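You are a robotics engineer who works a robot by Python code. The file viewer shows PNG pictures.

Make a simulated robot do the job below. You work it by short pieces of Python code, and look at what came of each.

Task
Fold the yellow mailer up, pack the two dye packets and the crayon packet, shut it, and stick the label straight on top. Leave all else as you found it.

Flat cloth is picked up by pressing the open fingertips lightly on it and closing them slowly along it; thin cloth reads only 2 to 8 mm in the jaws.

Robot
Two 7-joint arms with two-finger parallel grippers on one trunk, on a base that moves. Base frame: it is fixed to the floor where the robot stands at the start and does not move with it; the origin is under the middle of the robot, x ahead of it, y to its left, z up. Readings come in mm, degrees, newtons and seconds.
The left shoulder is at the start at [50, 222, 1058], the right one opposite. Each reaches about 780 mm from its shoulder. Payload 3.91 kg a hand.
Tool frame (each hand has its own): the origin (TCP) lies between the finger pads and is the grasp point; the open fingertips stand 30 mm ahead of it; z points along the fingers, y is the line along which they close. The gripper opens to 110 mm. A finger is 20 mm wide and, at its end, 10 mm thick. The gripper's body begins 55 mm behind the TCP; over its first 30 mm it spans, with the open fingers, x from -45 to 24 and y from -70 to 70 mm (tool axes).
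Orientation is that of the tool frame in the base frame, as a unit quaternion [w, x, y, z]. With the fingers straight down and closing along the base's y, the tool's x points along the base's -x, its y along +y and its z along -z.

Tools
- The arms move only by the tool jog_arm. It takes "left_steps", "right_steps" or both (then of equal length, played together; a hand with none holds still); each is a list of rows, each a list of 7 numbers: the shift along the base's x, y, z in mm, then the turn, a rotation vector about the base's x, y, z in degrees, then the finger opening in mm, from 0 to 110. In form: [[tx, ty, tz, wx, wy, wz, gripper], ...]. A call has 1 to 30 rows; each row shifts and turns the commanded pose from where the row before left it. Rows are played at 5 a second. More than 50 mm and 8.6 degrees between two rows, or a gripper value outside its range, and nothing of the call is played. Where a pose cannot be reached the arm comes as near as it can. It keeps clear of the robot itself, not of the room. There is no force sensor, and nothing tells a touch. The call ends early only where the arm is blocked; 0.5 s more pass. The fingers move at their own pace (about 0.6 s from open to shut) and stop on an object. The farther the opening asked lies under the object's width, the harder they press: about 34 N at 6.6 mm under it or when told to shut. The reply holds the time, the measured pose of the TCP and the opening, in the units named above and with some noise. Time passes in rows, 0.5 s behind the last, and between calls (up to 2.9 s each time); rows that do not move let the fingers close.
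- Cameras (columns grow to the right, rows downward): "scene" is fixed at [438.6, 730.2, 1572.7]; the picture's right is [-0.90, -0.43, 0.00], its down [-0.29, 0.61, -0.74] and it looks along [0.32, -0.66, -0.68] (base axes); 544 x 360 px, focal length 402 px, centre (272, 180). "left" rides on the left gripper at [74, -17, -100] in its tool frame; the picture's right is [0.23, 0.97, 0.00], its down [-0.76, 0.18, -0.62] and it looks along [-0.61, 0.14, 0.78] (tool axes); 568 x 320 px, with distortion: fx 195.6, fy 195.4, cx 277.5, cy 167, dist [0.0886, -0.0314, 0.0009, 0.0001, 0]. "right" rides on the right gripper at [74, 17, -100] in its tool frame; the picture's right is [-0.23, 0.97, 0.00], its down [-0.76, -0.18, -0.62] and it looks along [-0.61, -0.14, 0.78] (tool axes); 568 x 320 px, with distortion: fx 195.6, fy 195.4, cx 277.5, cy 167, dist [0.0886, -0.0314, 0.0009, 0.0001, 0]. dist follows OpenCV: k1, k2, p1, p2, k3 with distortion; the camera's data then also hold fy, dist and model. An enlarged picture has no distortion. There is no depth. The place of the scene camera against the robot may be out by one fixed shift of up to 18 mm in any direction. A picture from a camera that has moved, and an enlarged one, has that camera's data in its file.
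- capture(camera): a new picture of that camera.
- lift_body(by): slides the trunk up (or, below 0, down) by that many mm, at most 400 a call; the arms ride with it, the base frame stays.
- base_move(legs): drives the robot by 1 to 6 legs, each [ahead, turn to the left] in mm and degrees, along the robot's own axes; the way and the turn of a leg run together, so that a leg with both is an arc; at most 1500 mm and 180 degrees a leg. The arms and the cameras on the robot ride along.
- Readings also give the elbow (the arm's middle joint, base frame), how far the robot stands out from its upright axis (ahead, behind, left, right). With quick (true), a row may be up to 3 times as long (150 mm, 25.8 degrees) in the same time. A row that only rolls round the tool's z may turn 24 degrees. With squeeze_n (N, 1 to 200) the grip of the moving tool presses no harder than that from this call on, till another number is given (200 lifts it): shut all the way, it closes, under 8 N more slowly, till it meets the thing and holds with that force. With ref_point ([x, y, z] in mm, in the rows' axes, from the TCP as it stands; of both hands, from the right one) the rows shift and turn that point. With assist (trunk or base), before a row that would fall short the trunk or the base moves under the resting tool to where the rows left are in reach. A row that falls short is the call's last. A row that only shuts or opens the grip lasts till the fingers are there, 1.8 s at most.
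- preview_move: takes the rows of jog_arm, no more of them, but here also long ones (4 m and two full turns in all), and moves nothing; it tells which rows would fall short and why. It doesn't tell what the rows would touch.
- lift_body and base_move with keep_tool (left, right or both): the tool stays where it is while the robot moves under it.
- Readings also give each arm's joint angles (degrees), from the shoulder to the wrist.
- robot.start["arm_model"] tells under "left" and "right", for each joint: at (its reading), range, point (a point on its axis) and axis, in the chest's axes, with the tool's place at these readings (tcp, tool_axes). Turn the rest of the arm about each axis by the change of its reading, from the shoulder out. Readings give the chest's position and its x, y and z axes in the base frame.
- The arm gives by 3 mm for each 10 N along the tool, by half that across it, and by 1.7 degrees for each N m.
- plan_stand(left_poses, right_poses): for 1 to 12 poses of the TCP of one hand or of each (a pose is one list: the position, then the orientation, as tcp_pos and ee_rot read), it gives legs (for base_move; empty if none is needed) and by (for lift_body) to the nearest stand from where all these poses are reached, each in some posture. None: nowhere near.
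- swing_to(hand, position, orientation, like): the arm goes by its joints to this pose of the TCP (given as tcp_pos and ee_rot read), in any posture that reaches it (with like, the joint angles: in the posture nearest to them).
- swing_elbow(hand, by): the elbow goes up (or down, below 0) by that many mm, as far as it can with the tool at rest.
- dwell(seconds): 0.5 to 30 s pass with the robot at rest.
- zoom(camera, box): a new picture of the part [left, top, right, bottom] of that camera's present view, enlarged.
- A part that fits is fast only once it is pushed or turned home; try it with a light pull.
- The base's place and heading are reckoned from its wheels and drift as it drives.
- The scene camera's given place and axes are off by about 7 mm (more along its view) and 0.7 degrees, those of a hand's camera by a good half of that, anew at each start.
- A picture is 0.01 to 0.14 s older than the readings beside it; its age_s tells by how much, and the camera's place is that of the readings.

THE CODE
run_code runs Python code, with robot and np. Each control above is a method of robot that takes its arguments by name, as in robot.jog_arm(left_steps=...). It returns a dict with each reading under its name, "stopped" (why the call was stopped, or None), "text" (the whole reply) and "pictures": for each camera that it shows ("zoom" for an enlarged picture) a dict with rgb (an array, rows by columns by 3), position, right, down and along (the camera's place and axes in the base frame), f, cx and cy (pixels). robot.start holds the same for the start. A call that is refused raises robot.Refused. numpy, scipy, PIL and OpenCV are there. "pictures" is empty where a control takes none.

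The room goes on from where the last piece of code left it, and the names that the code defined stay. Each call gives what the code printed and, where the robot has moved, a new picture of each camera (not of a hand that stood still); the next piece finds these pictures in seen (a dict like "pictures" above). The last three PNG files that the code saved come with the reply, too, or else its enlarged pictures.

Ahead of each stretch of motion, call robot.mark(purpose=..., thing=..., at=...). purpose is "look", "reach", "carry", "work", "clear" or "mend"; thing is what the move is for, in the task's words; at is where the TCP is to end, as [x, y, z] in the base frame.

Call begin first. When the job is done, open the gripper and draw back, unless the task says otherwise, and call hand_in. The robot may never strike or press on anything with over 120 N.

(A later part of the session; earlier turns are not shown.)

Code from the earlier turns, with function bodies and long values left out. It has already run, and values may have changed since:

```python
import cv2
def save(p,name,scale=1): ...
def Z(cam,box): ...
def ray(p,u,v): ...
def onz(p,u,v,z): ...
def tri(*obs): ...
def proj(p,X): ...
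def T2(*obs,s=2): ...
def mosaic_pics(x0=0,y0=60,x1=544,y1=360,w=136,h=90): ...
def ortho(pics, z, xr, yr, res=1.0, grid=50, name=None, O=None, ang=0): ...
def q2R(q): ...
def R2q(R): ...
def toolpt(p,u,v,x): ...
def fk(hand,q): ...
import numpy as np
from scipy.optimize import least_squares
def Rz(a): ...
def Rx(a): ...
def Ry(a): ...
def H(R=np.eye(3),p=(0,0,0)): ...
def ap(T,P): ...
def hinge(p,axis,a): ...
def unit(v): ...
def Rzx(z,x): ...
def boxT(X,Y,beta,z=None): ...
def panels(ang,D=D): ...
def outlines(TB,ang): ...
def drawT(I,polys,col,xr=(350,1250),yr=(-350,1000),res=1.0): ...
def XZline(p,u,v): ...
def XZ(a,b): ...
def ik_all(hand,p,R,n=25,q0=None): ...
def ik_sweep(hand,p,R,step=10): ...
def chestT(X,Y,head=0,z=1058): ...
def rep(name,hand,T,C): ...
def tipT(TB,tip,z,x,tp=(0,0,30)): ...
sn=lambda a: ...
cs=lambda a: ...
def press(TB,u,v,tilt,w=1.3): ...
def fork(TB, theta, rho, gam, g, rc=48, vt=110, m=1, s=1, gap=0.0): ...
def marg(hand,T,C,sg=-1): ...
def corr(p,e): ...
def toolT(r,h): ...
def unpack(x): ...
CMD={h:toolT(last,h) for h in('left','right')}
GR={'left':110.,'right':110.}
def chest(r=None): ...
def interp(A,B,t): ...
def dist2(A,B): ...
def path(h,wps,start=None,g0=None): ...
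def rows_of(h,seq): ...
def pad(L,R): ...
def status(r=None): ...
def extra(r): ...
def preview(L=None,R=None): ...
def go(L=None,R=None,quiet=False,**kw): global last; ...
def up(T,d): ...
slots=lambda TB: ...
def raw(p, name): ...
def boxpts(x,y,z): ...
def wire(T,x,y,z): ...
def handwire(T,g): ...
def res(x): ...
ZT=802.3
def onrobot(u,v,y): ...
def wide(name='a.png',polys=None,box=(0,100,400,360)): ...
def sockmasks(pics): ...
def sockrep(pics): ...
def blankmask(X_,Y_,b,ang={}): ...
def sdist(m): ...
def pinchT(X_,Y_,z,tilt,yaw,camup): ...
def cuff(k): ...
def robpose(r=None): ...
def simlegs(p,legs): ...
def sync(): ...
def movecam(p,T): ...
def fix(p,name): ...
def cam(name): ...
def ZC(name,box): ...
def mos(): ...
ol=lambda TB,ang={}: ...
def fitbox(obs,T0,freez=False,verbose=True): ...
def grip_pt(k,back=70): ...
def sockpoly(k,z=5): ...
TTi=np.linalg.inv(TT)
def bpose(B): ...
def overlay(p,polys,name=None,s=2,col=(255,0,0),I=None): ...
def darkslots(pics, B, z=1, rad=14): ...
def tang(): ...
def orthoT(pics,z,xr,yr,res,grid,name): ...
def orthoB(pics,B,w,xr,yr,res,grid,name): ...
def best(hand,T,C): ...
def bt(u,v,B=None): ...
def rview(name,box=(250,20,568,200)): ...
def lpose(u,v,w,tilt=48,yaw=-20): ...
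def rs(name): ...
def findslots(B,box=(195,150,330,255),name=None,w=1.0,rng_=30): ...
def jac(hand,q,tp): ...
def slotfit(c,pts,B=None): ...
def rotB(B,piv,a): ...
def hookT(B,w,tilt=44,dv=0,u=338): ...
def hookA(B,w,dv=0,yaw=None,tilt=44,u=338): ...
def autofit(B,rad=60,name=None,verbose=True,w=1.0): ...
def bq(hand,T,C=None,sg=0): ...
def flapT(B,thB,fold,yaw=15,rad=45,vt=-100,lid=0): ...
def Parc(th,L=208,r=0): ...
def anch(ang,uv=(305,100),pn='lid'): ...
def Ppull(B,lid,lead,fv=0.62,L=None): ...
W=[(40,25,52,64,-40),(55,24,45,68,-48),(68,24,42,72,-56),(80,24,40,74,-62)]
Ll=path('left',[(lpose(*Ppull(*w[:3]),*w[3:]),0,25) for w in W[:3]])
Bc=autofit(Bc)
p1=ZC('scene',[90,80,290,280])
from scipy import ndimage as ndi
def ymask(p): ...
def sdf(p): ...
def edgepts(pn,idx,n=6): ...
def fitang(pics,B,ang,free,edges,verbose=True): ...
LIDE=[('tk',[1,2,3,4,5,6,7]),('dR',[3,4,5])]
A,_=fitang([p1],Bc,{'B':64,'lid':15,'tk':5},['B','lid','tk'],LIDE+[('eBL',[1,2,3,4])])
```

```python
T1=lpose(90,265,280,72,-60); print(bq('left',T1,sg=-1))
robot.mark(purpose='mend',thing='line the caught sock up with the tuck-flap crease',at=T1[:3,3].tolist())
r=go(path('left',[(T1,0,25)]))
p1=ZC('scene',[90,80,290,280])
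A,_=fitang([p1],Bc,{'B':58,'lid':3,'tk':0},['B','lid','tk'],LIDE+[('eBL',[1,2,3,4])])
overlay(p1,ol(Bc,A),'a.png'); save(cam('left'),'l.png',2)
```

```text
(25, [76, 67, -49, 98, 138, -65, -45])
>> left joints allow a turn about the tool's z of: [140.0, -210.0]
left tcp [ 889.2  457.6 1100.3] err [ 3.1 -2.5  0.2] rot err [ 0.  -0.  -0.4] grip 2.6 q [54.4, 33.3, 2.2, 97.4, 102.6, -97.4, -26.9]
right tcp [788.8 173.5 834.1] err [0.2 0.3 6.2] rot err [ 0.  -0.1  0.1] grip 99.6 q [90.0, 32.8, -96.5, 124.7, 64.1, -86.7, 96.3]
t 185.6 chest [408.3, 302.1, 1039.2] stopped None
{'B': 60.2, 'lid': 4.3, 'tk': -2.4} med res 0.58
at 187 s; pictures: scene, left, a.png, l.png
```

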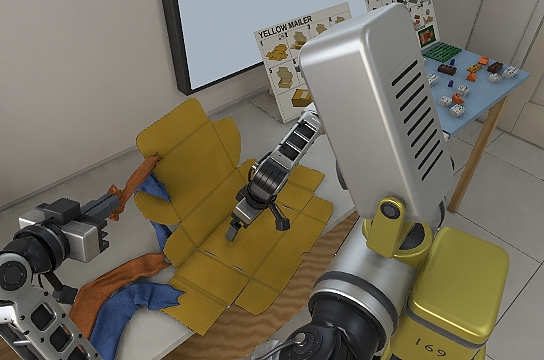

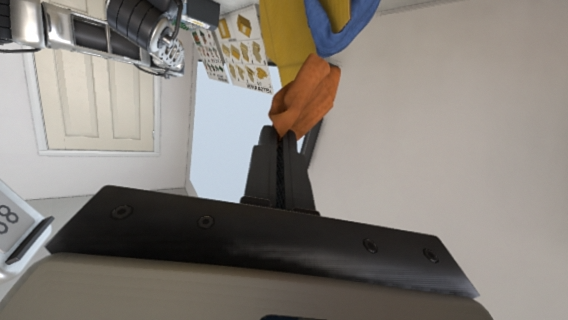

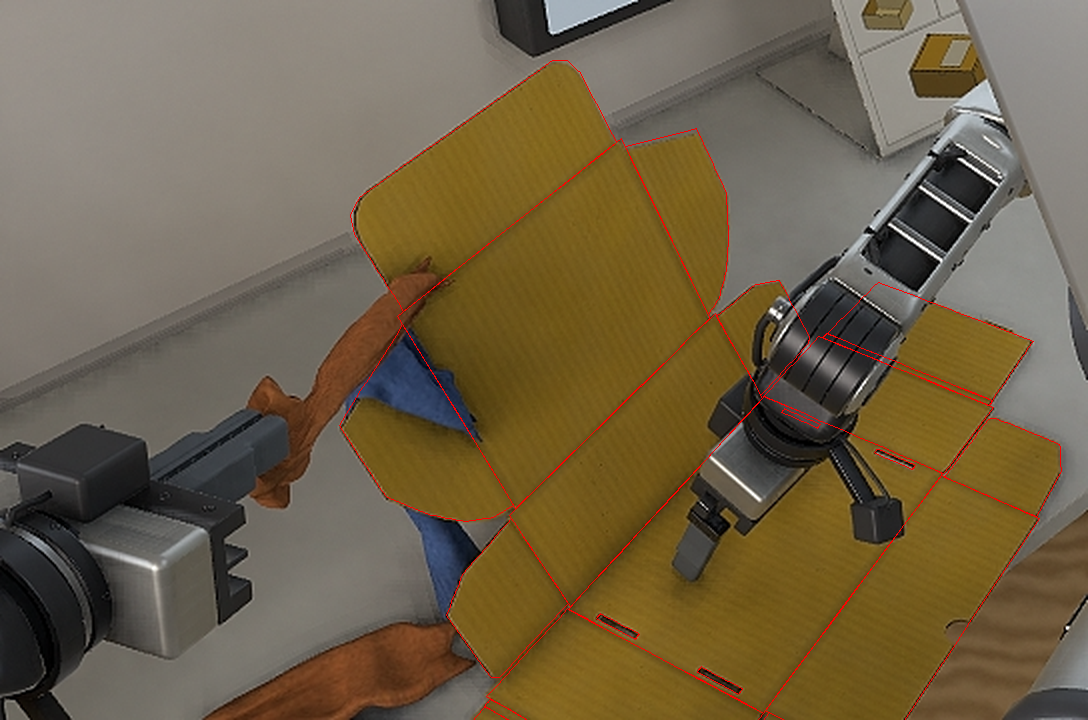

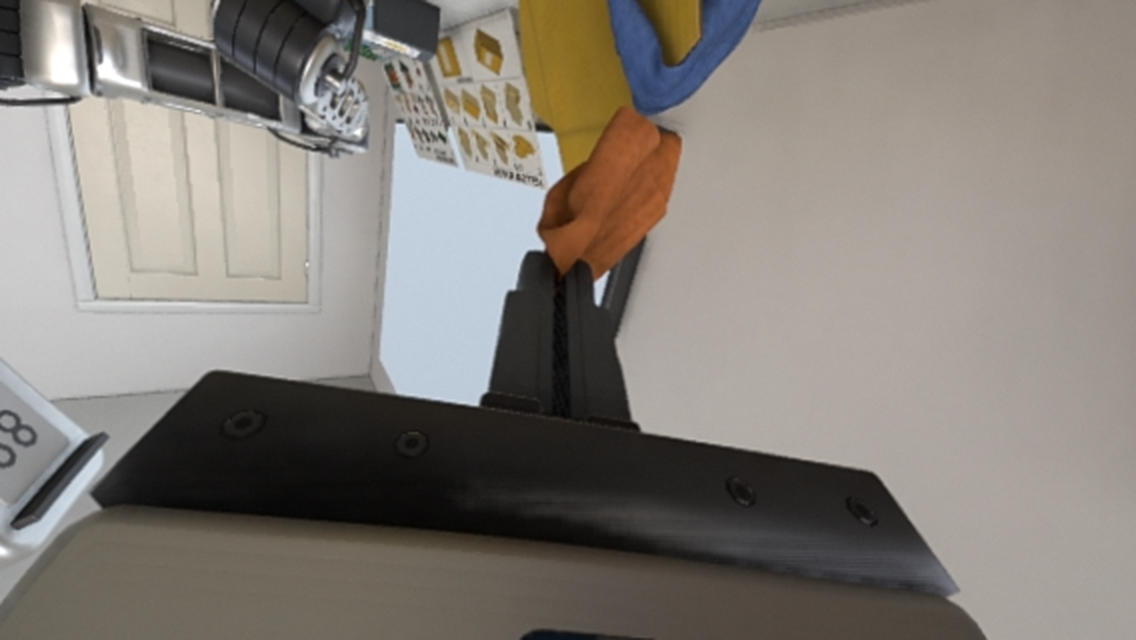

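```python
T1=lpose(255,250,255,70,-35); print(bq('left',T1,sg=-1))
robot.mark(purpose='mend',thing='lead the caught sock out through the notch at the lid corner',at=T1[:3,3].tolist())
r=go(path('left',[(lpose(170,255,270,71,-48),0,30),(T1,0,30)]))
p1=ZC('scene',[90,80,290,280])
A,_=fitang([p1],Bc,{'B':52,'lid':0,'tk':0},['B','lid','tk'],LIDE+[('eBL',[1,2,3,4])])
overlay(p1,ol(Bc,A),'a.png'); save(cam('left'),'l.png',2)
save(ZC('scene',[120,140,190,215]),'b.png',2)
```

```text
(34, [101, 53, -88, 80, 130, -39, -37])
>> left joints allow a turn about the tool's z of: [140.0, -250.0]
left tcp [1041.8  425.3 1073.9] err [ 2.7 -0.2 -2.1] rot err [ 0.1 -0.3 -0.3] grip 2.6 q [62.9, 26.6, -11.1, 79.4, 75.2, -78.2, -28.1]
right tcp [788.8 173.5 834.1] err [0.2 0.3 6.2] rot err [-0.1 -0.3  0.1] grip 99.6 q [90.0, 32.8, -96.5, 124.6, 64.1, -86.7, 96.2]
t 188.5 chest [408.2, 302.2, 1039.1] stopped None
{'B': 35.7, 'lid': -4.3, 'tk': 3.7} med res 0.52
at 190 s; pictures: scene, left, a.png, l.png, b.png
```

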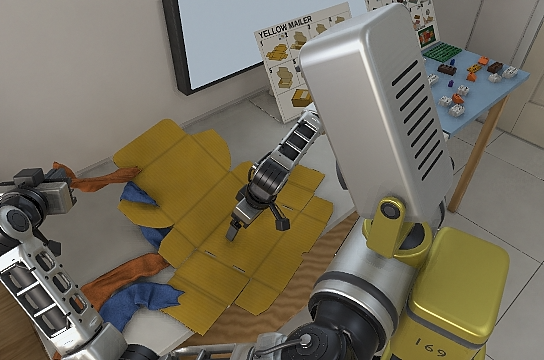

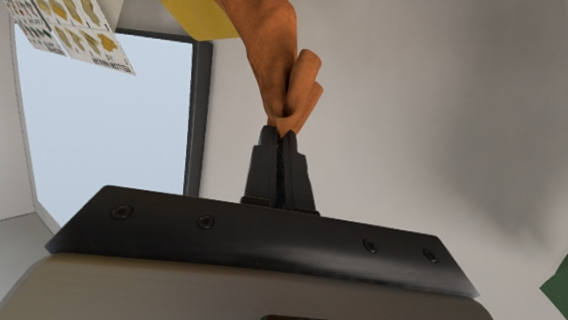

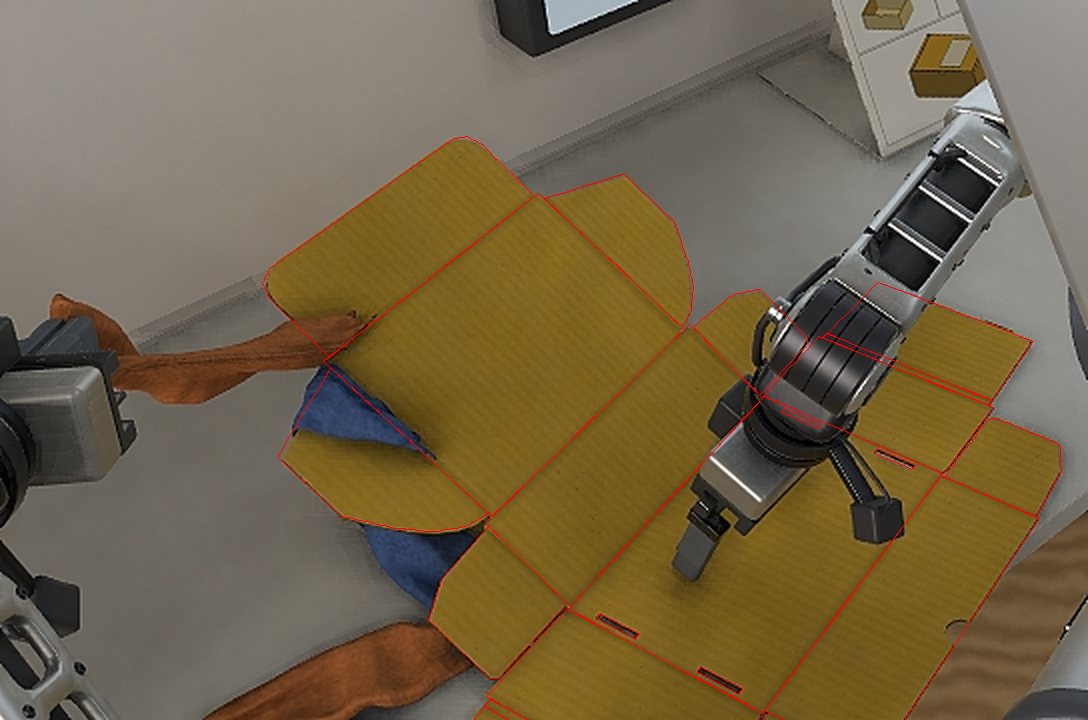

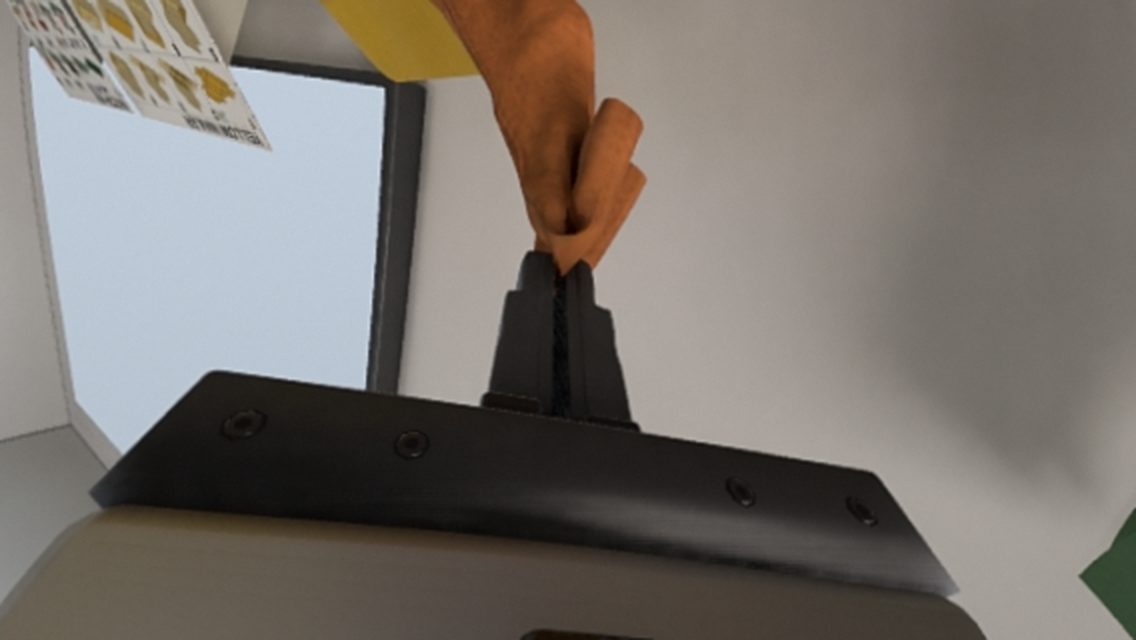

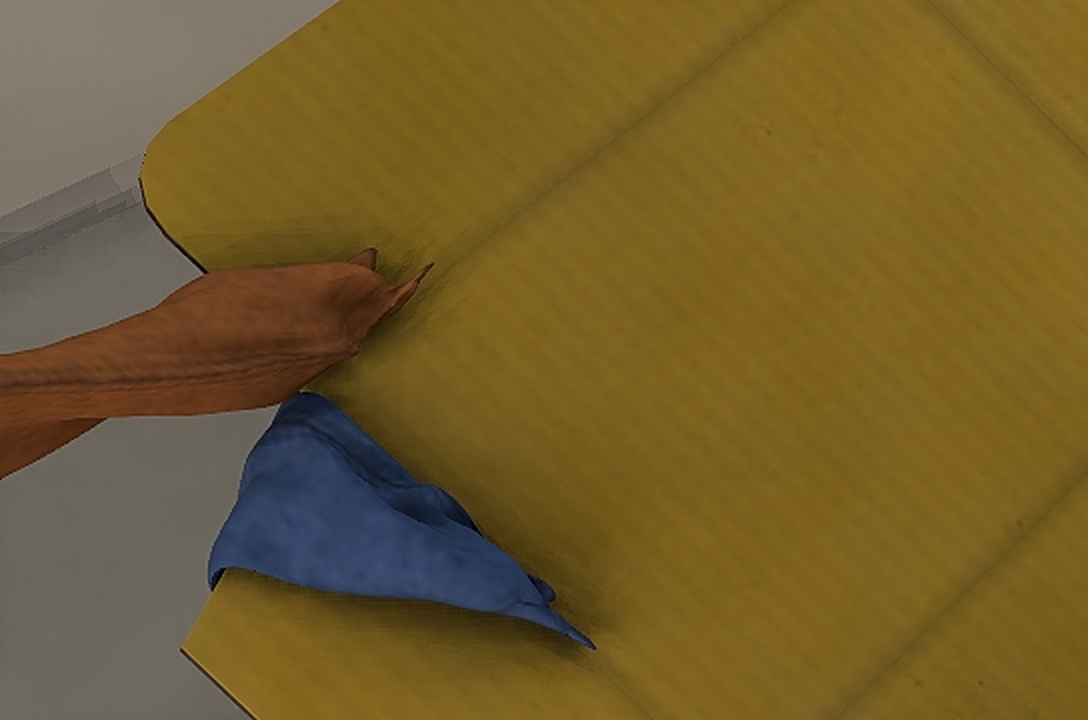

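```python
T1=lpose(385,255,125,72,-12); print(bq('left',T1,sg=-1))
r=go(path('left',[(lpose(335,255,195,71,-24),0,30),(T1,0,30)]))
p1=ZC('scene',[90,100,290,300])
A,_=fitang([p1],Bc,{'B':30,'lid':-4,'tk':0},['B','lid','tk'],LIDE+[('eBL',[1,2,3,4])])
overlay(p1,ol(Bc,A),'a.png'); pl=cam('left'); overlay(pl,ol(Bc,A),'l.png')
save(ZC('scene',[110,150,180,220]),'b.png',2)
Lb=np.linalg.inv(Bc)@CMD['left']; Pn=ap(Lb,(10,0,30)); print(anch(A),np.linalg.norm(Pn-anch(A)))
```

```text
(35, [94, 35, -106, 59, 128, -9, -29])
>> left joints allow a turn about the tool's z of: [150.0, -280.0]
left tcp [1163.4  409.7  945.2] err [ 2.1 -2.2  0.1] rot err [-0.2 -0.1 -0.1] grip 2.4 q [58.3, 15.8, -16.2, 58.3, 53.9, -46.6, -28.6]
right tcp [788.8 173.5 834.1] err [0.2 0.3 6.2] rot err [-0.1 -0.3  0.1] grip 99.6 q [90.0, 32.8, -96.5, 124.6, 64.1, -86.7, 96.2]
t 195.0 chest [408.1, 302.2, 1039.2] stopped None
{'B': 25.4, 'lid': -3.3, 'tk': 2.7} med res 0.39
[286.4 100.   89.9] 186.8237776501203
at 196 s; pictures: scene, left, a.png, l.png, b.png
```

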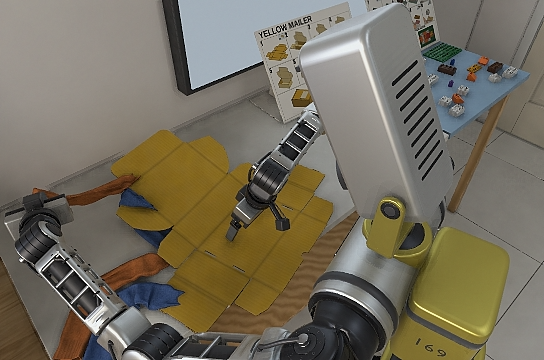

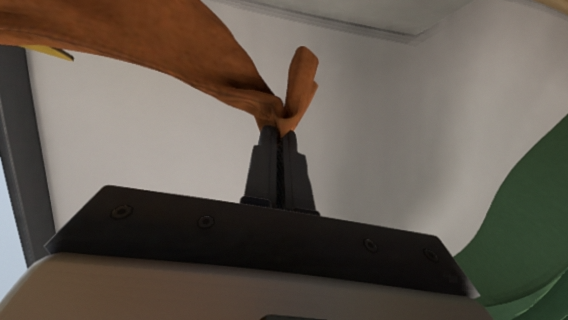

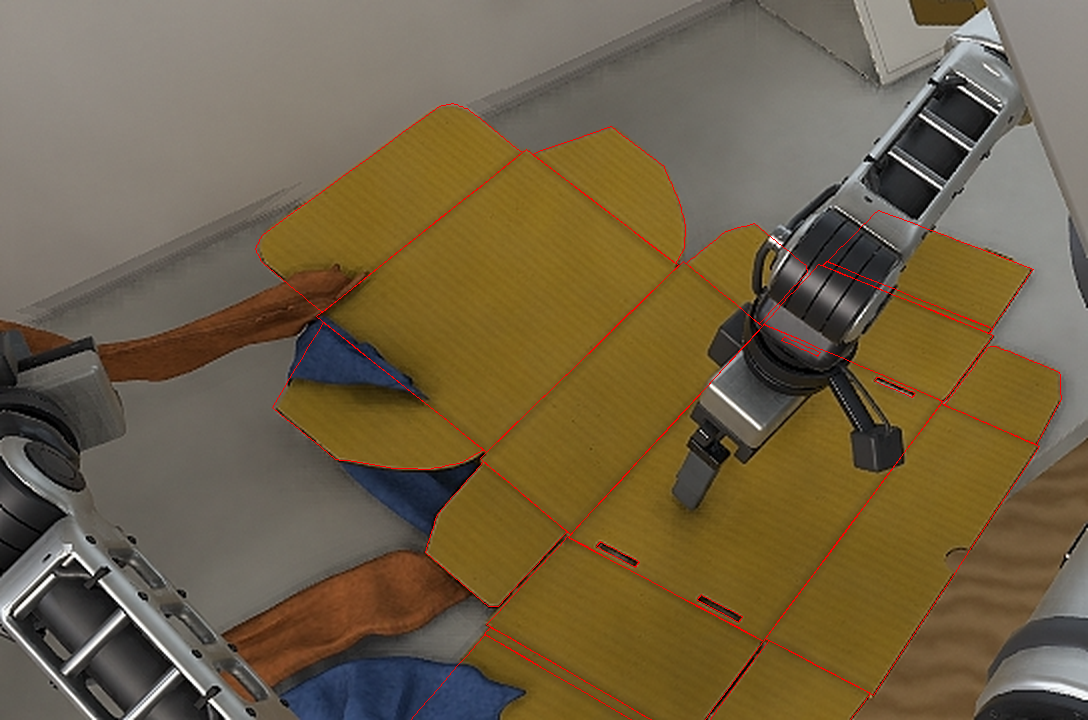

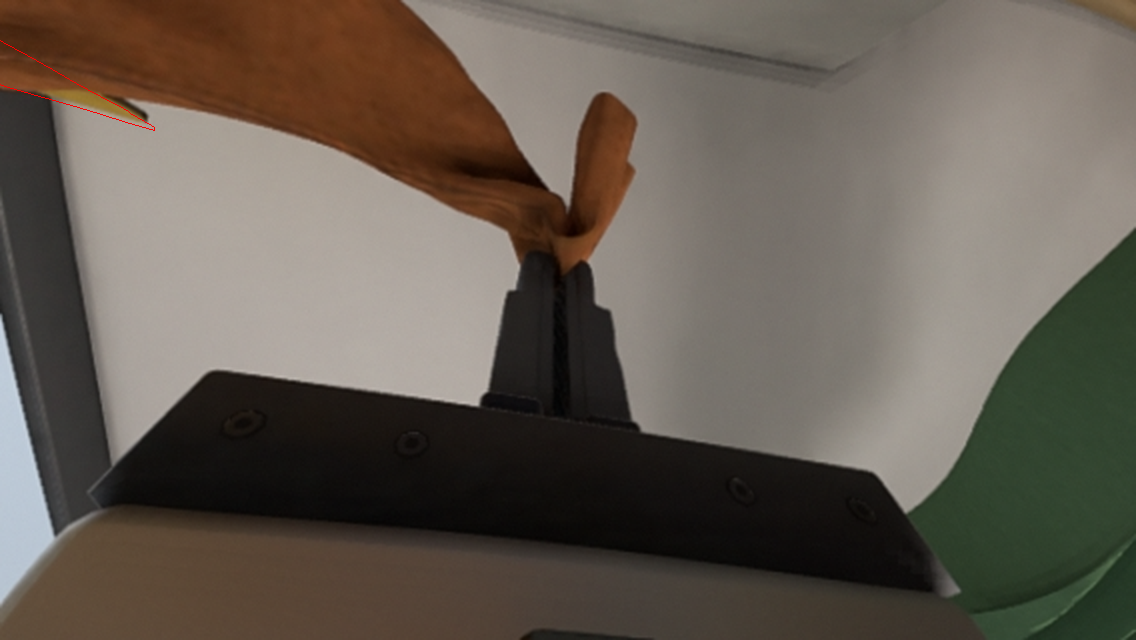

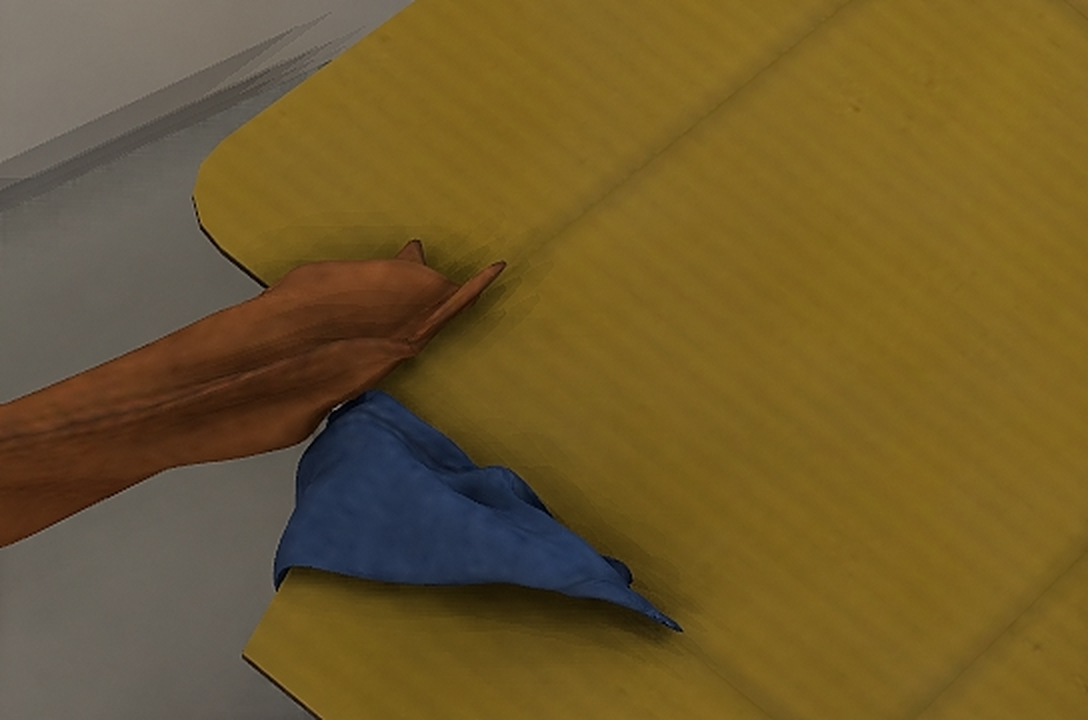

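```python
T1=lpose(402,280,112,72,-12); print(bq('left',T1,sg=-1))
Rr=path('right',[(up(CMD['right'],-6),None,3)])
r=go(path('left',[(T1,0,5)]),Rr)
Bn=autofit(Bc)
p1=ZC('scene',[90,100,290,300])
A,_=fitang([p1],Bn,{'B':22,'lid':-4,'tk':0},['B','lid','tk'],LIDE+[('eBL',[1,2,3,4])])
overlay(p1,ol(Bn,A),'a.png')
save(ZC('scene',[110,150,180,220]),'b.png',2)
Lb=np.linalg.inv(Bn)@CMD['left']; Pn=ap(Lb,(10,0,30)); print(anch(A),np.linalg.norm(Pn-anch(A)))
```

```text
(25, [87, 33, -96, 49, 138, -16, -47])
>> left joints allow a turn about the tool's z of: [140.0, -260.0]
>> right joints allow a turn about the tool's z of: [100.0, -280.0]
left tcp [1180.1  435.5  933.3] err [-0.5  0.3  1.2] rot err [-0.2 -0.1 -0.1] grip 2.6 q [61.5, 16.1, -14.4, 48.8, 60.2, -45.5, -38.5]
right tcp [788.6 173.6 833.9] err [-0.   0.4 12. ] rot err [-0.1 -0.8  0.1] grip 99.6 q [91.8, 32.6, -97.8, 124.8, 64.8, -85.9, 96.9]
t 197.7 chest [408.1, 301.8, 1036.3] stopped None
box [649.8 458.3  17.  803.3] moved [0.2 0.1 0.1] n 3 res 0.4
{'B': 24.7, 'lid': -6.7, 'tk': 4.4} med res 0.37
[290.5 100.   79. ] 213.78789994956736
at 199 s; pictures: scene, left, a.png, b.png
```

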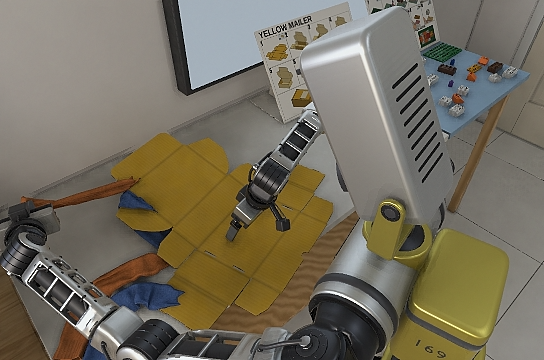

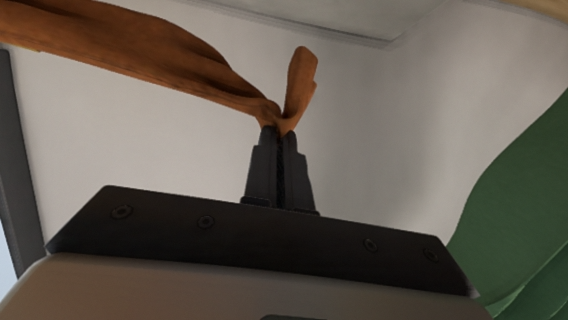

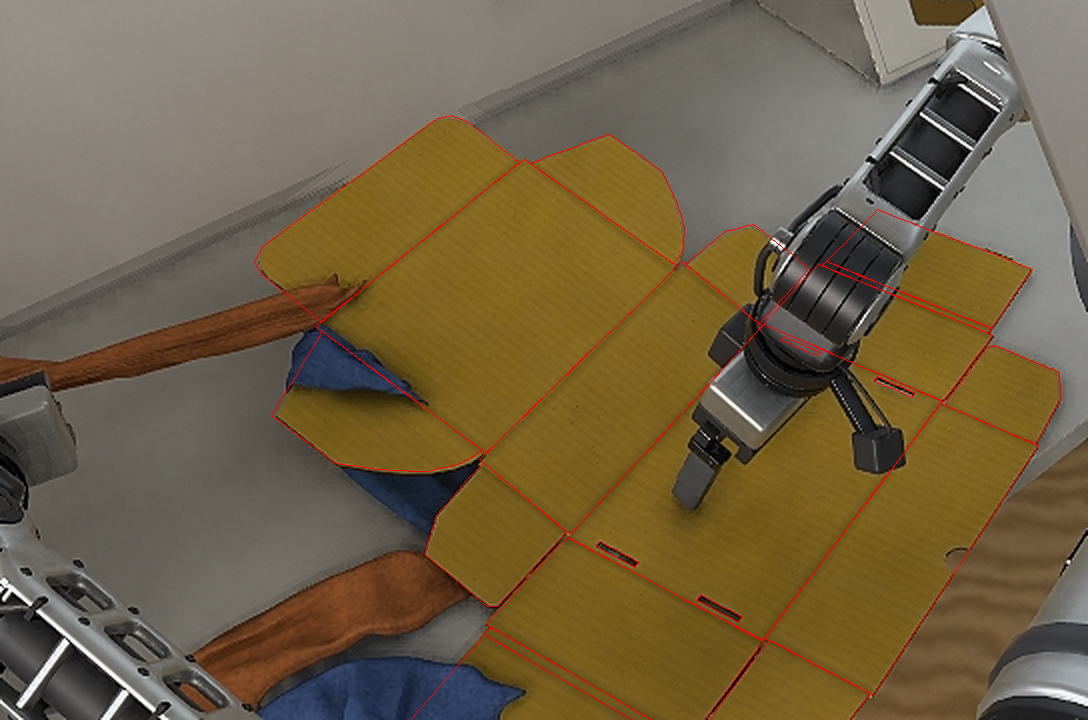

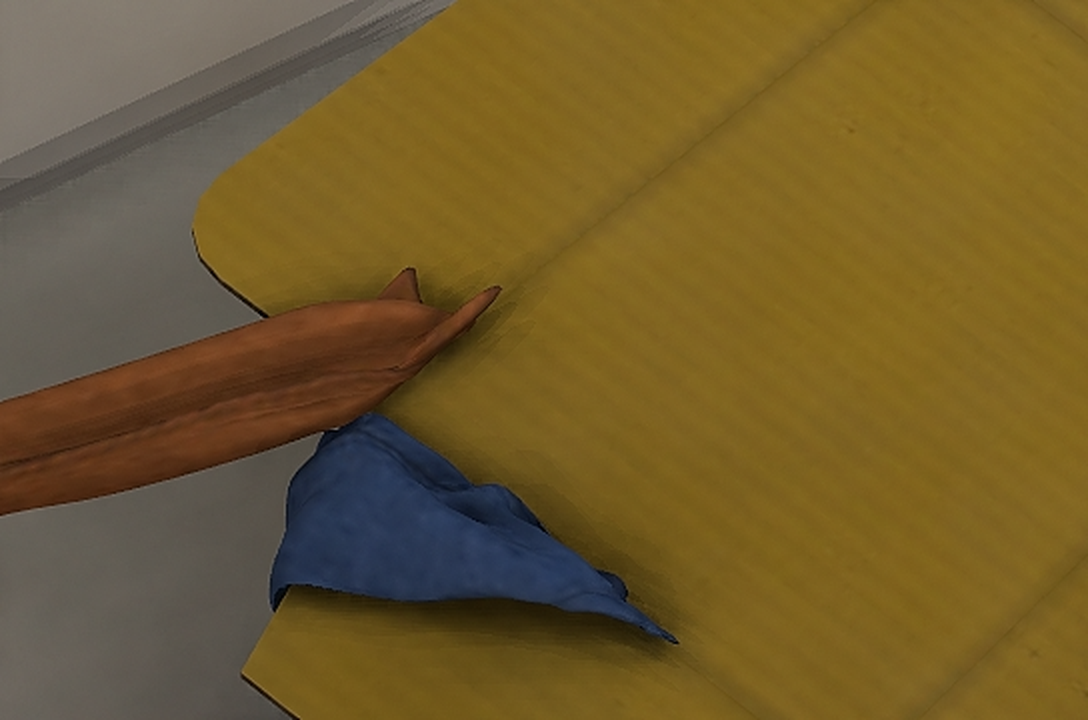

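```python
T1=lpose(409,292,111,72,-12)
r=go(path('left',[(T1,0,3)]))
Bn=autofit(Bc)
p1=ZC('scene',[90,100,290,300])
A,_=fitang([p1],Bn,{'B':22,'lid':-4,'tk':0},['B','lid','tk'],LIDE+[('eBL',[1,2,3,4])])
save(ZC('scene',[110,150,180,220]),'b.png',2)
Lb=np.linalg.inv(Bn)@CMD['left']; Pn=ap(Lb,(10,0,30)); print(anch(A),np.linalg.norm(Pn-anch(A)))
```

```text
>> left joints allow a turn about the tool's z of: [130.0, -230.0]
left tcp [1188.9  444.9  931.6] err [ 0.2 -1.6  0.5] rot err [-0.3 -0.  -0.4] grip 2.6 q [64.1, 15.8, -13.5, 43.0, 62.9, -45.3, -43.6]
right tcp [788.6 173.6 833.9] err [-0.   0.4 12. ] rot err [-0.1 -0.8  0.1] grip 99.6 q [91.8, 32.6, -97.8, 124.8, 64.8, -85.9, 96.9]
t 200.0 chest [408.0, 301.6, 1036.3] stopped None
box [649.8 458.3  17.1 803.3] moved [0.2 0.1 0.1] n 3 res 0.4
{'B': 21.9, 'lid': -6.2, 'tk': 2.7} med res 0.5
[293.8 100.   69.7] 227.0469197595006
at 201 s; pictures: scene, left, b.png
```

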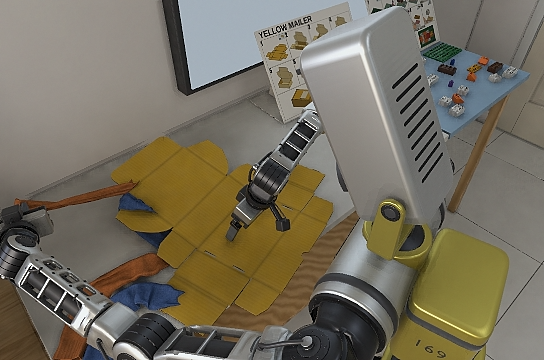

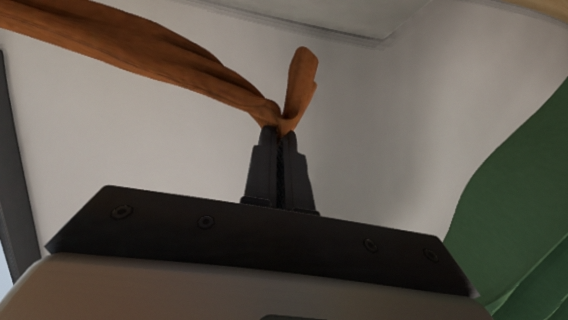

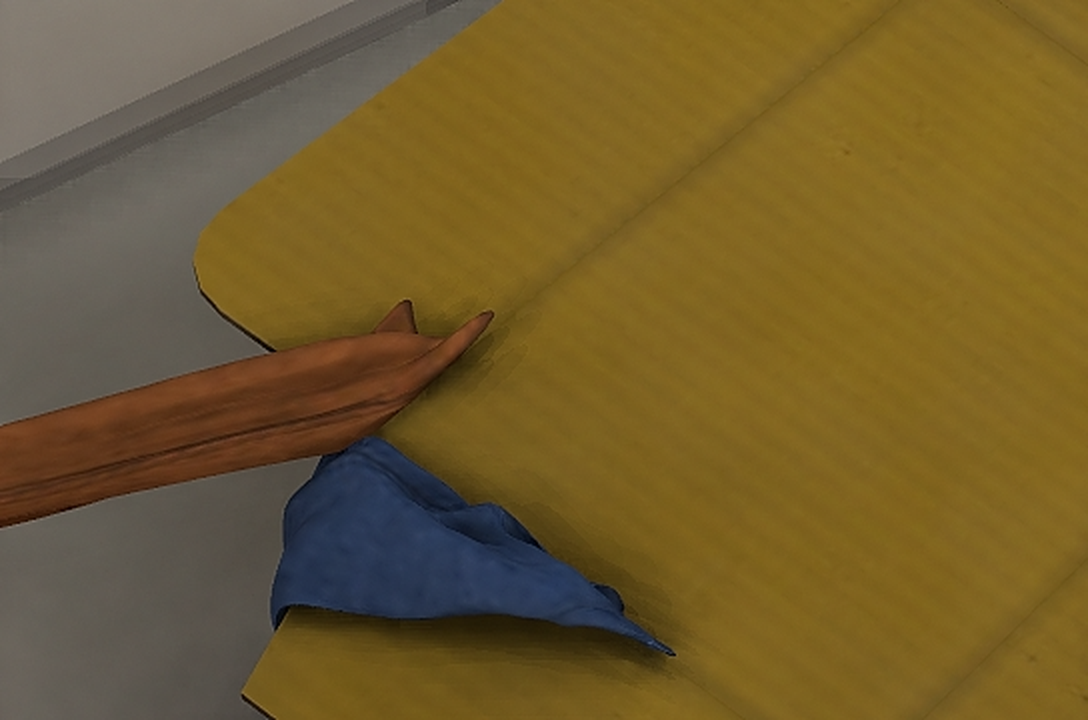

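```python
T1=lpose(417,308,108,72,-10)
r=go(path('left',[(T1,0,3)]))
Bn=autofit(Bc)
p1=ZC('scene',[90,100,290,300])
A,_=fitang([p1],Bn,{'B':20,'lid':-4,'tk':0},['B','lid','tk'],LIDE+[('eBL',[1,2,3,4])])
save(ZC('scene',[110,150,180,220]),'b.png',2)
Lb=np.linalg.inv(Bn)@CMD['left']; Pn=ap(Lb,(10,0,30)); print(anch(A),np.linalg.norm(Pn-anch(A)))
```

```text
>> left joints allow a turn about the tool's z of: [130.0, -230.0]
left tcp [1195.6  457.9  929. ] err [-2.  -3.   0.9] rot err [-0.1 -0.2 -0.6] grip 2.6 q [65.6, 15.8, -12.9, 39.1, 63.3, -43.8, -45.7]
right tcp [790.5 175.1 834.5] err [ 1.9  1.9 12.6] rot err [-0.  -0.9  0.6] grip 99.4 q [91.8, 32.4, -97.8, 124.7, 64.5, -85.7, 96.6]
t 205.7 chest [408.3, 301.8, 1036.3] stopped None
box [650.8 460.1  18.4 803.3] moved [1.7 1.4 1.4] n 3 res 0.4
{'B': 18.1, 'lid': -3.1, 'tk': 0.9} med res 0.32
[296.  100.   63.1] 237.67100727855276
at 207 s; pictures: scene, left, b.png
```

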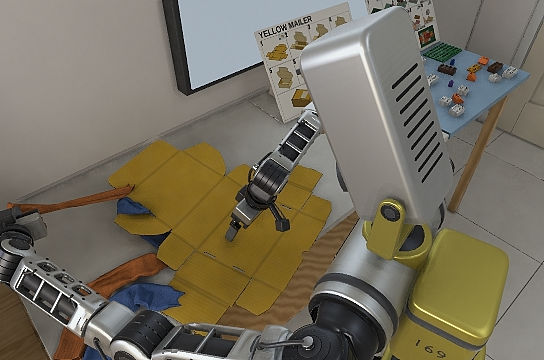

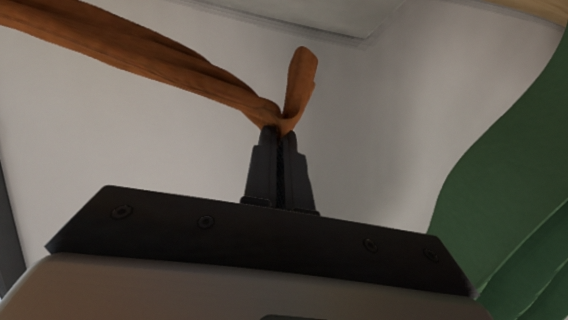

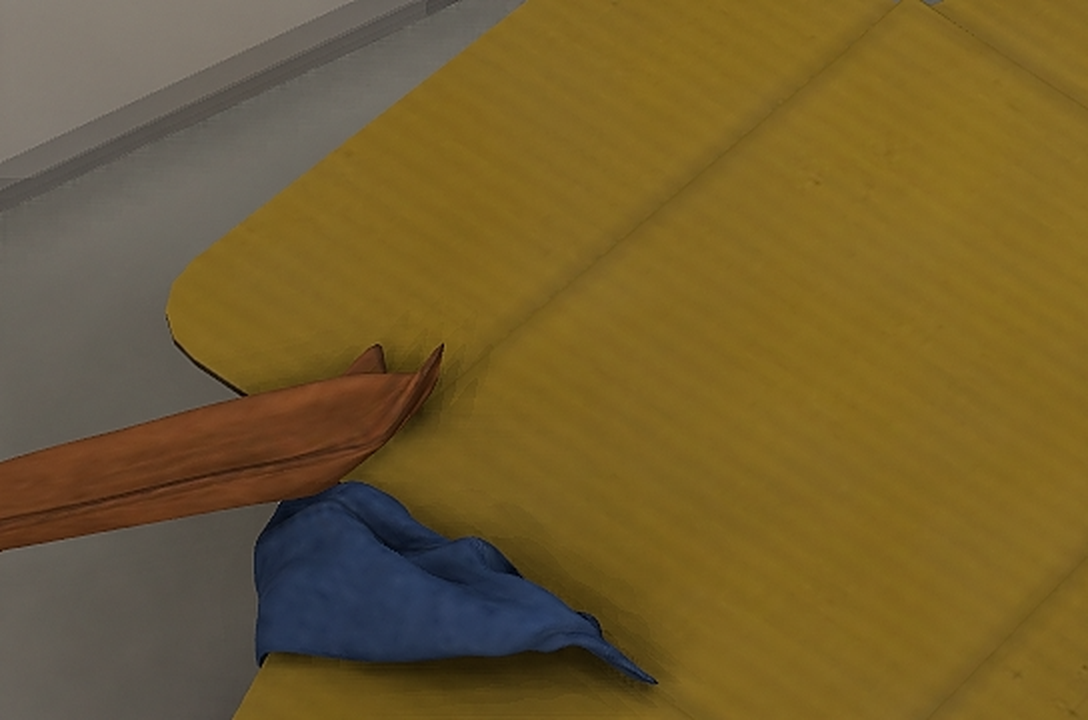

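```python
B0=Bc.copy(); B1=boxT(655,462,-10,ZT+1)
def lposeB(B,P,tilt,yaw): return pinchT(*bt(P[0],P[1],B),ZT+P[2],tilt,yaw,False)
Lw=[];Rw=[]
Lw.append((lposeB(B0,(390,268,118),72,-12),0,25))
for s in np.linspace(0,1,5)[1:]:
    Bs=interp(B0,B1,s); th=20+28*s; a=anch({'B':th}); d=unit(np.array([.5,.84,.2])*(1-s)+np.array([0,.2,.98])*s)
    T=lposeB(Bs,a+203*d,72+4*s,-12-8*s); Lw.append((T,0,30)); print(s,(a+203*d).round(),bq('left',T,sg=-1),bq('right',press(Bs,10,5,22,-6),sg=-1))
for f in(0,40,80,120): print(f,bq('right',flapT(B1,48,f,rad=42),sg=-1))
print('pre',bq('right',flapT(B1,48,0,rad=42,vt=-175),sg=-1))
a=anch({'B':48})
for L in(200,270): print(bq('left',lposeB(B1,a+L*np.array([.24,.97,0]),72,-25),sg=-1))
```

```text
0.25 [368. 258. 196.] (41, [99, 28, -103, 53, 122, -16, -21]) (20, [115, 22, -121, 124, 75, -65, 109])
0.5 [328. 228. 273.] (27, [115, 21, -119, 57, 130, -14, -10]) (21, [114, 21, -120, 122, 76, -68, 115])
0.75 [278. 184. 332.] (25, [125, 16, -122, 64, 112, -14, 18]) (23, [113, 20, -120, 120, 78, -71, 120])
1.0 [230. 141. 368.] (31, [130, 15, -115, 72, 88, -20, 43]) (25, [112, 19, -119, 119, 80, -74, 125])
0 (20, [72, 52, -54, 59, 144, -76, 149])
40 (33, [61, 59, -40, 81, 130, -63, 125])
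80 (34, [50, 68, -38, 98, 129, -43, 91])
120 (24, [-41, 116, 19, 107, -122, -34, -40])
pre (21, [67, 57, -44, 56, 142, -86, 148])
(37, [91, 20, -89, 45, 127, -25, -40])
None
at 207 s; pictures: none, as the robot has not moved
```

```python
robot.mark(purpose='mend',thing='turn the mailer so the tuck flap is in reach',at=press(B1,10,5,22,-7)[:3,3].tolist())
Ll=path('left',[Lw[0][:2]+(14,)]); Rr=path('right',[(press(B0,10,5,22,-7),None,2)])
Ll,Rr,_=pad(Ll,Rr)
N=16
for k in range(1,N+1):
    s=k/N; Bs=interp(B0,B1,s); th=20+28*s; a=anch({'B':th}); d=unit(np.array([.5,.84,.2])*(1-s)+np.array([0,.2,.98])*s)
    Ll.append((lposeB(Bs,a+203*d,72+4*s,-12-8*s),0)); Rr.append((press(Bs,10,5,22,-7),100))
preview(Ll,Rr)
r=go(Ll,Rr)
Bc=autofit(B1)
p1=ZC('scene',[110,80,310,280])
A,_=fitang([p1],Bc,{'B':46,'lid':2,'tk':0},['B','lid','tk'],LIDE+[('eBL',[1,2,3,4])])
overlay(p1,ol(Bc,A),'a.png')
```

```text
preview 23 rows: every row is in reach
>> left joints allow a turn about the tool's z of: [210.0, -180.0]
>> right joints allow a turn about the tool's z of: [60.0, -300.0]
left tcp [1031.8  196.  1186.5] err [ 0.6  1.1 -0.1] rot err [ 0.1 -0.  -0.1] grip 2.6 q [81.2, -3.0, -25.9, 72.3, 34.3, -68.3, 6.8]
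right tcp [791.1 181.7 834.4] err [-0.1  0.9  7.5] rot err [-0.3 -0.6  0.7] grip 99.4 q [89.7, 25.4, -95.3, 119.2, 67.3, -96.2, 118.4]
t 212.7 chest [408.0, 301.0, 1036.3] stopped None
box [649.2 463.6  17.6 803.3] moved [-6.   0.6 27.6] n 3 res 0.4
{'B': 56.2, 'lid': -8.8, 'tk': 9.4} med res 1.02
at 213 s; pictures: scene, right, left, a.png
```

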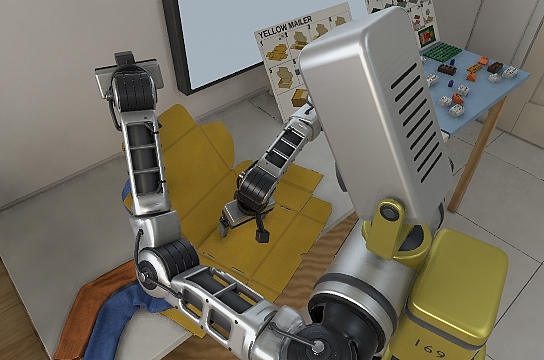

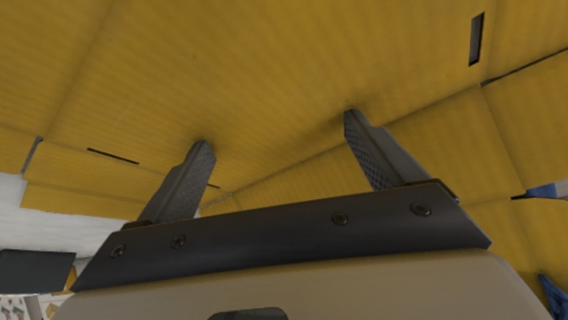

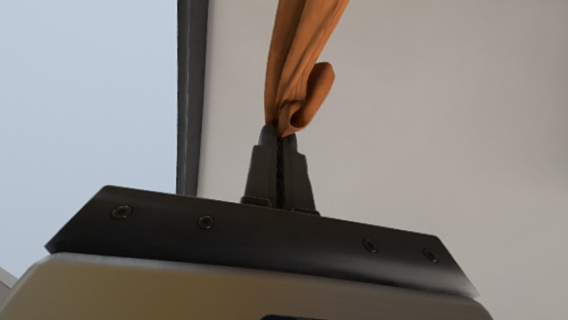

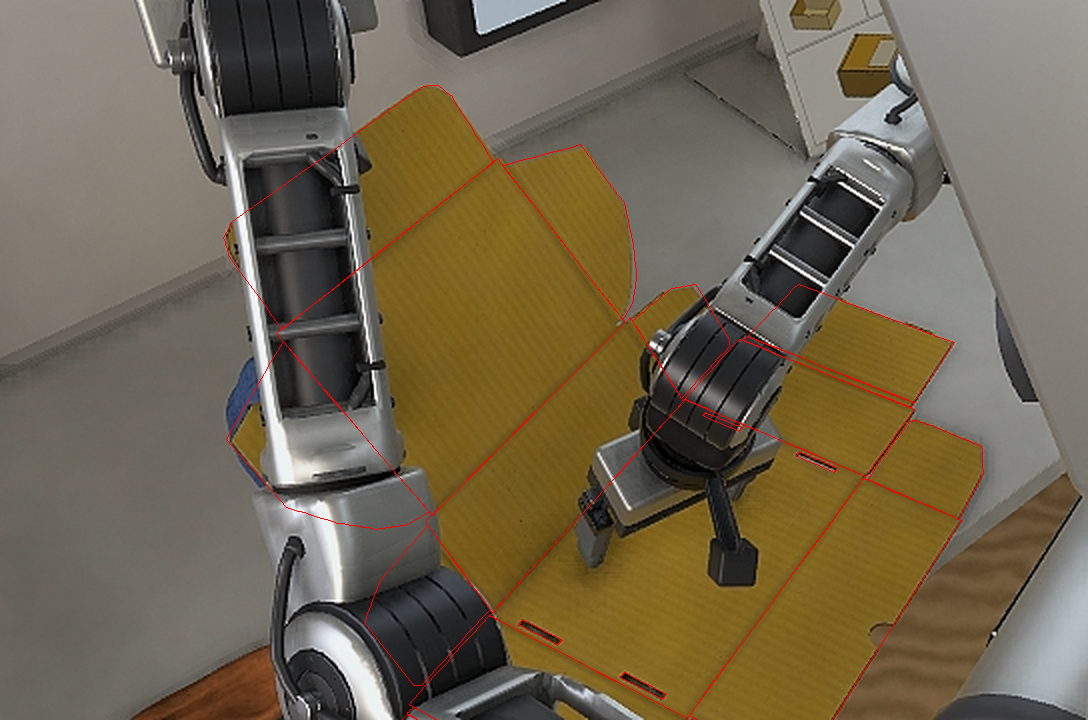

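```python
def boxpts(x,y,z,st=6):
    ax=[np.linspace(a,b,max(2,int(np.ceil(abs(b-a)/st))+1)) for a,b in(x,y,z)]
    G=np.stack(np.meshgrid(*ax,indexing='ij'),-1); m=np.zeros(G.shape[:3],bool); m[[0,-1]]=1; m[:,[0,-1]]=1; m[:,:,[0,-1]]=1
    return G[m]
_BODY=boxpts((-45,24),(-70,70),(-85,-55)); _HOUS=boxpts((-45,35),(-55,55),(-135,-85),9)
_WR=np.array([(48*cs(a),48*sn(a),z) for a in range(0,360,20) for z in range(-235,-130,12)])
def handparts(hand,g):
    s=1 if hand=='right' else -1; o={}
    for k,n in((1,'f+'),(-1,'f-')):
        o[n]=np.concatenate([boxpts((-10,10),(k*g/2,k*(g/2+10)),(3,30),4),boxpts((-10,10),(k*g/2,k*(g/2+15)),(-55,3),5)])
    o['body']=_BODY;o['hous']=_HOUS;o['wrist']=_WR
    o['cam']=np.concatenate([boxpts((58,96),(s*17-17,s*17+17),(-128,-88)),np.linspace((30,s*8,-150),(76,s*17,-115),8)])
    return o
def polydist(Q,P):
    # Q local pts (n,3), convex polygon P (m,3) in z=0
    A_=P[:,:2];B_=np.roll(A_,-1,0);E=B_-A_;d=Q[:,None,:2]-A_[None]
    cr=E[None,:,0]*d[...,1]-E[None,:,1]*d[...,0]; ins=(cr>=0).all(1)|(cr<=0).all(1)
    t=np.clip((d*E[None]).sum(2)/(E*E).sum(1)[None],0,1); e=np.linalg.norm(d-t[...,None]*E[None],axis=2).min(1)
    return np.hypot(np.where(ins,0,e),Q[:,2])
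def clear(hand,T,g,B,ang,thr=12,skip=(),parts=None):
    out=[];Pn=panels(ang);Ti=np.linalg.inv(B)@T
    for n,Q in handparts(hand,g).items():
        if parts and n not in parts: continue
        Qb=ap(Ti,Q)
        for pn,(Tp,P) in Pn.items():
            if pn in skip or (n,pn) in skip: continue
            d=polydist(ap(np.linalg.inv(Tp),Qb),P).min()
            if d<thr: out.append((n,pn,round(float(d))))
        Qt=ap(TTi@T,Q); on=(Qt[:,0]>528)&(Qt[:,1]<948)&(Qt[:,1]>-276)
        if on.any() and Qt[on,2].min()-ZT<thr: out.append((n,'table',round(float(Qt[on,2].min()-ZT))))
    return out
def chk(hand,seq,B,ang,thr=12,skip=(),step=1):
    for i,(T,g) in list(enumerate(seq))[::step]:
        c=clear(hand,T,g,B,ang(i) if callable(ang) else ang,thr,skip)
        if c: print(hand,i,c)
def handhand(L,R,thr=30):
    from scipy.spatial import cKDTree
    L,R,n=pad(L or [(CMD['left'],GR['left'])],R or [(CMD['right'],GR['right'])]); m=(1e9,0)
    for i in range(n):
        a=ap(L[i][0],np.concatenate(list(handparts('left',L[i][1]).values())));b=ap(R[i][0],np.concatenate(list(handparts('right',R[i][1]).values())))
        m=min(m,(float(cKDTree(a).query(b)[0].min()),i))
    print('hand-hand min',round(m[0]),'at row',m[1])
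Tpre=flapT(B1,50,0,rad=42,vt=-225); T0=up(CMD['right'],45)
print(dist2(T0,Tpre),bq('right',Tpre,sg=-1))
Tm=interp(T0,Tpre,.5); Tm[:3,3]=ap(B1,(70,-170,165))
Rr=path('right',[(T0,None,25),(Tm,90,40),(Tpre,70,40)])
for B_ in(Bc,B1): print('--'); chk('right',Rr,B_,{'B':52},25)
preview(None,Rr)
```

```text
(np.float64(361.32899104127904), np.float64(149.96008285188907)) (21, [61, 59, -32, 55, 138, -94, 147])
--
right 0 [('f+', 'base', 15), ('f+', 'table', 17), ('f-', 'base', 15), ('f-', 'table', 17)]
--
right 0 [('f+', 'base', 15), ('f+', 'table', 17), ('f-', 'base', 15), ('f-', 'table', 17)]
right 14 [('f+', 'dR', 20)]
right 15 [('f+', 'dR', 7)]
right 16 [('f+', 'dR', 0)]
right 17 [('f+', 'dR', 2)]
right 18 [('f+', 'dR', 19)]
preview 22 rows: every row is in reach
at 217 s; pictures: scene
```

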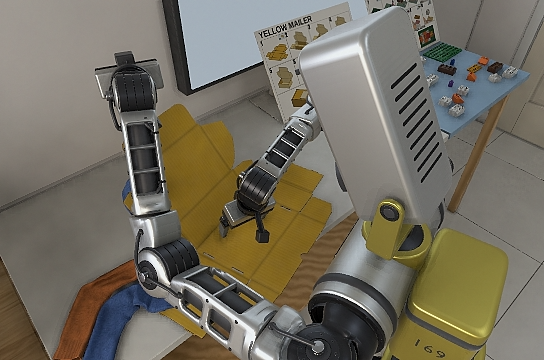

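```python
Tm=interp(T0,Tpre,.5); Tm[:3,3]=ap(B1,(55,-165,190))
Tn=interp(T0,Tpre,.85); Tn[:3,3]=ap(B1,(165,-235,235))
Rr=path('right',[(T0,None,25),(Tm,90,40),(Tn,70,40)])
chk('right',Rr[1:],B1,{'B':52},25)
robot.mark(purpose='mend',thing='reach for the tuck flap to open the crease that holds the sock',at=Tn[:3,3].tolist())
r=go(None,Rr)
Bc=autofit(Bc,rad=90)
p1=ZC('scene',[110,80,310,280]); pr=cam('right')
A,_=fitang([p1,pr],Bc,{'B':50,'lid':0,'tk':0},['B','lid','tk'],LIDE)
overlay(p1,ol(Bc,A),'a.png'); overlay(pr,ol(Bc,A),'r.png')
```

```text
>> right joints allow a turn about the tool's z of: [40.0, -320.0]
left tcp [1032.9  196.5 1186.2] err [ 1.7  1.6 -0.4] rot err [ 0.1  0.1 -0.2] grip 2.6 q [80.8, -2.9, -26.0, 72.6, 34.2, -68.0, 6.8]
right tcp [ 796.3 -106.5 1036.1] err [ 0.8 -0.5 -1.2] rot err [ 0.  -0.2 -0.1] grip 69.8 q [81.7, 76.3, -65.3, 75.9, 150.8, -92.7, 133.3]
t 221.3 chest [408.6, 301.6, 1039.2] stopped None
box [674.6 438.2   5.  803.3] moved [ 16.5 -31.9 -12.5] n 4 res 1.1
{'B': 44.0, 'lid': 2.3, 'tk': -4.6} med res 0.5
at 221 s; pictures: scene, right, a.png, r.png
```

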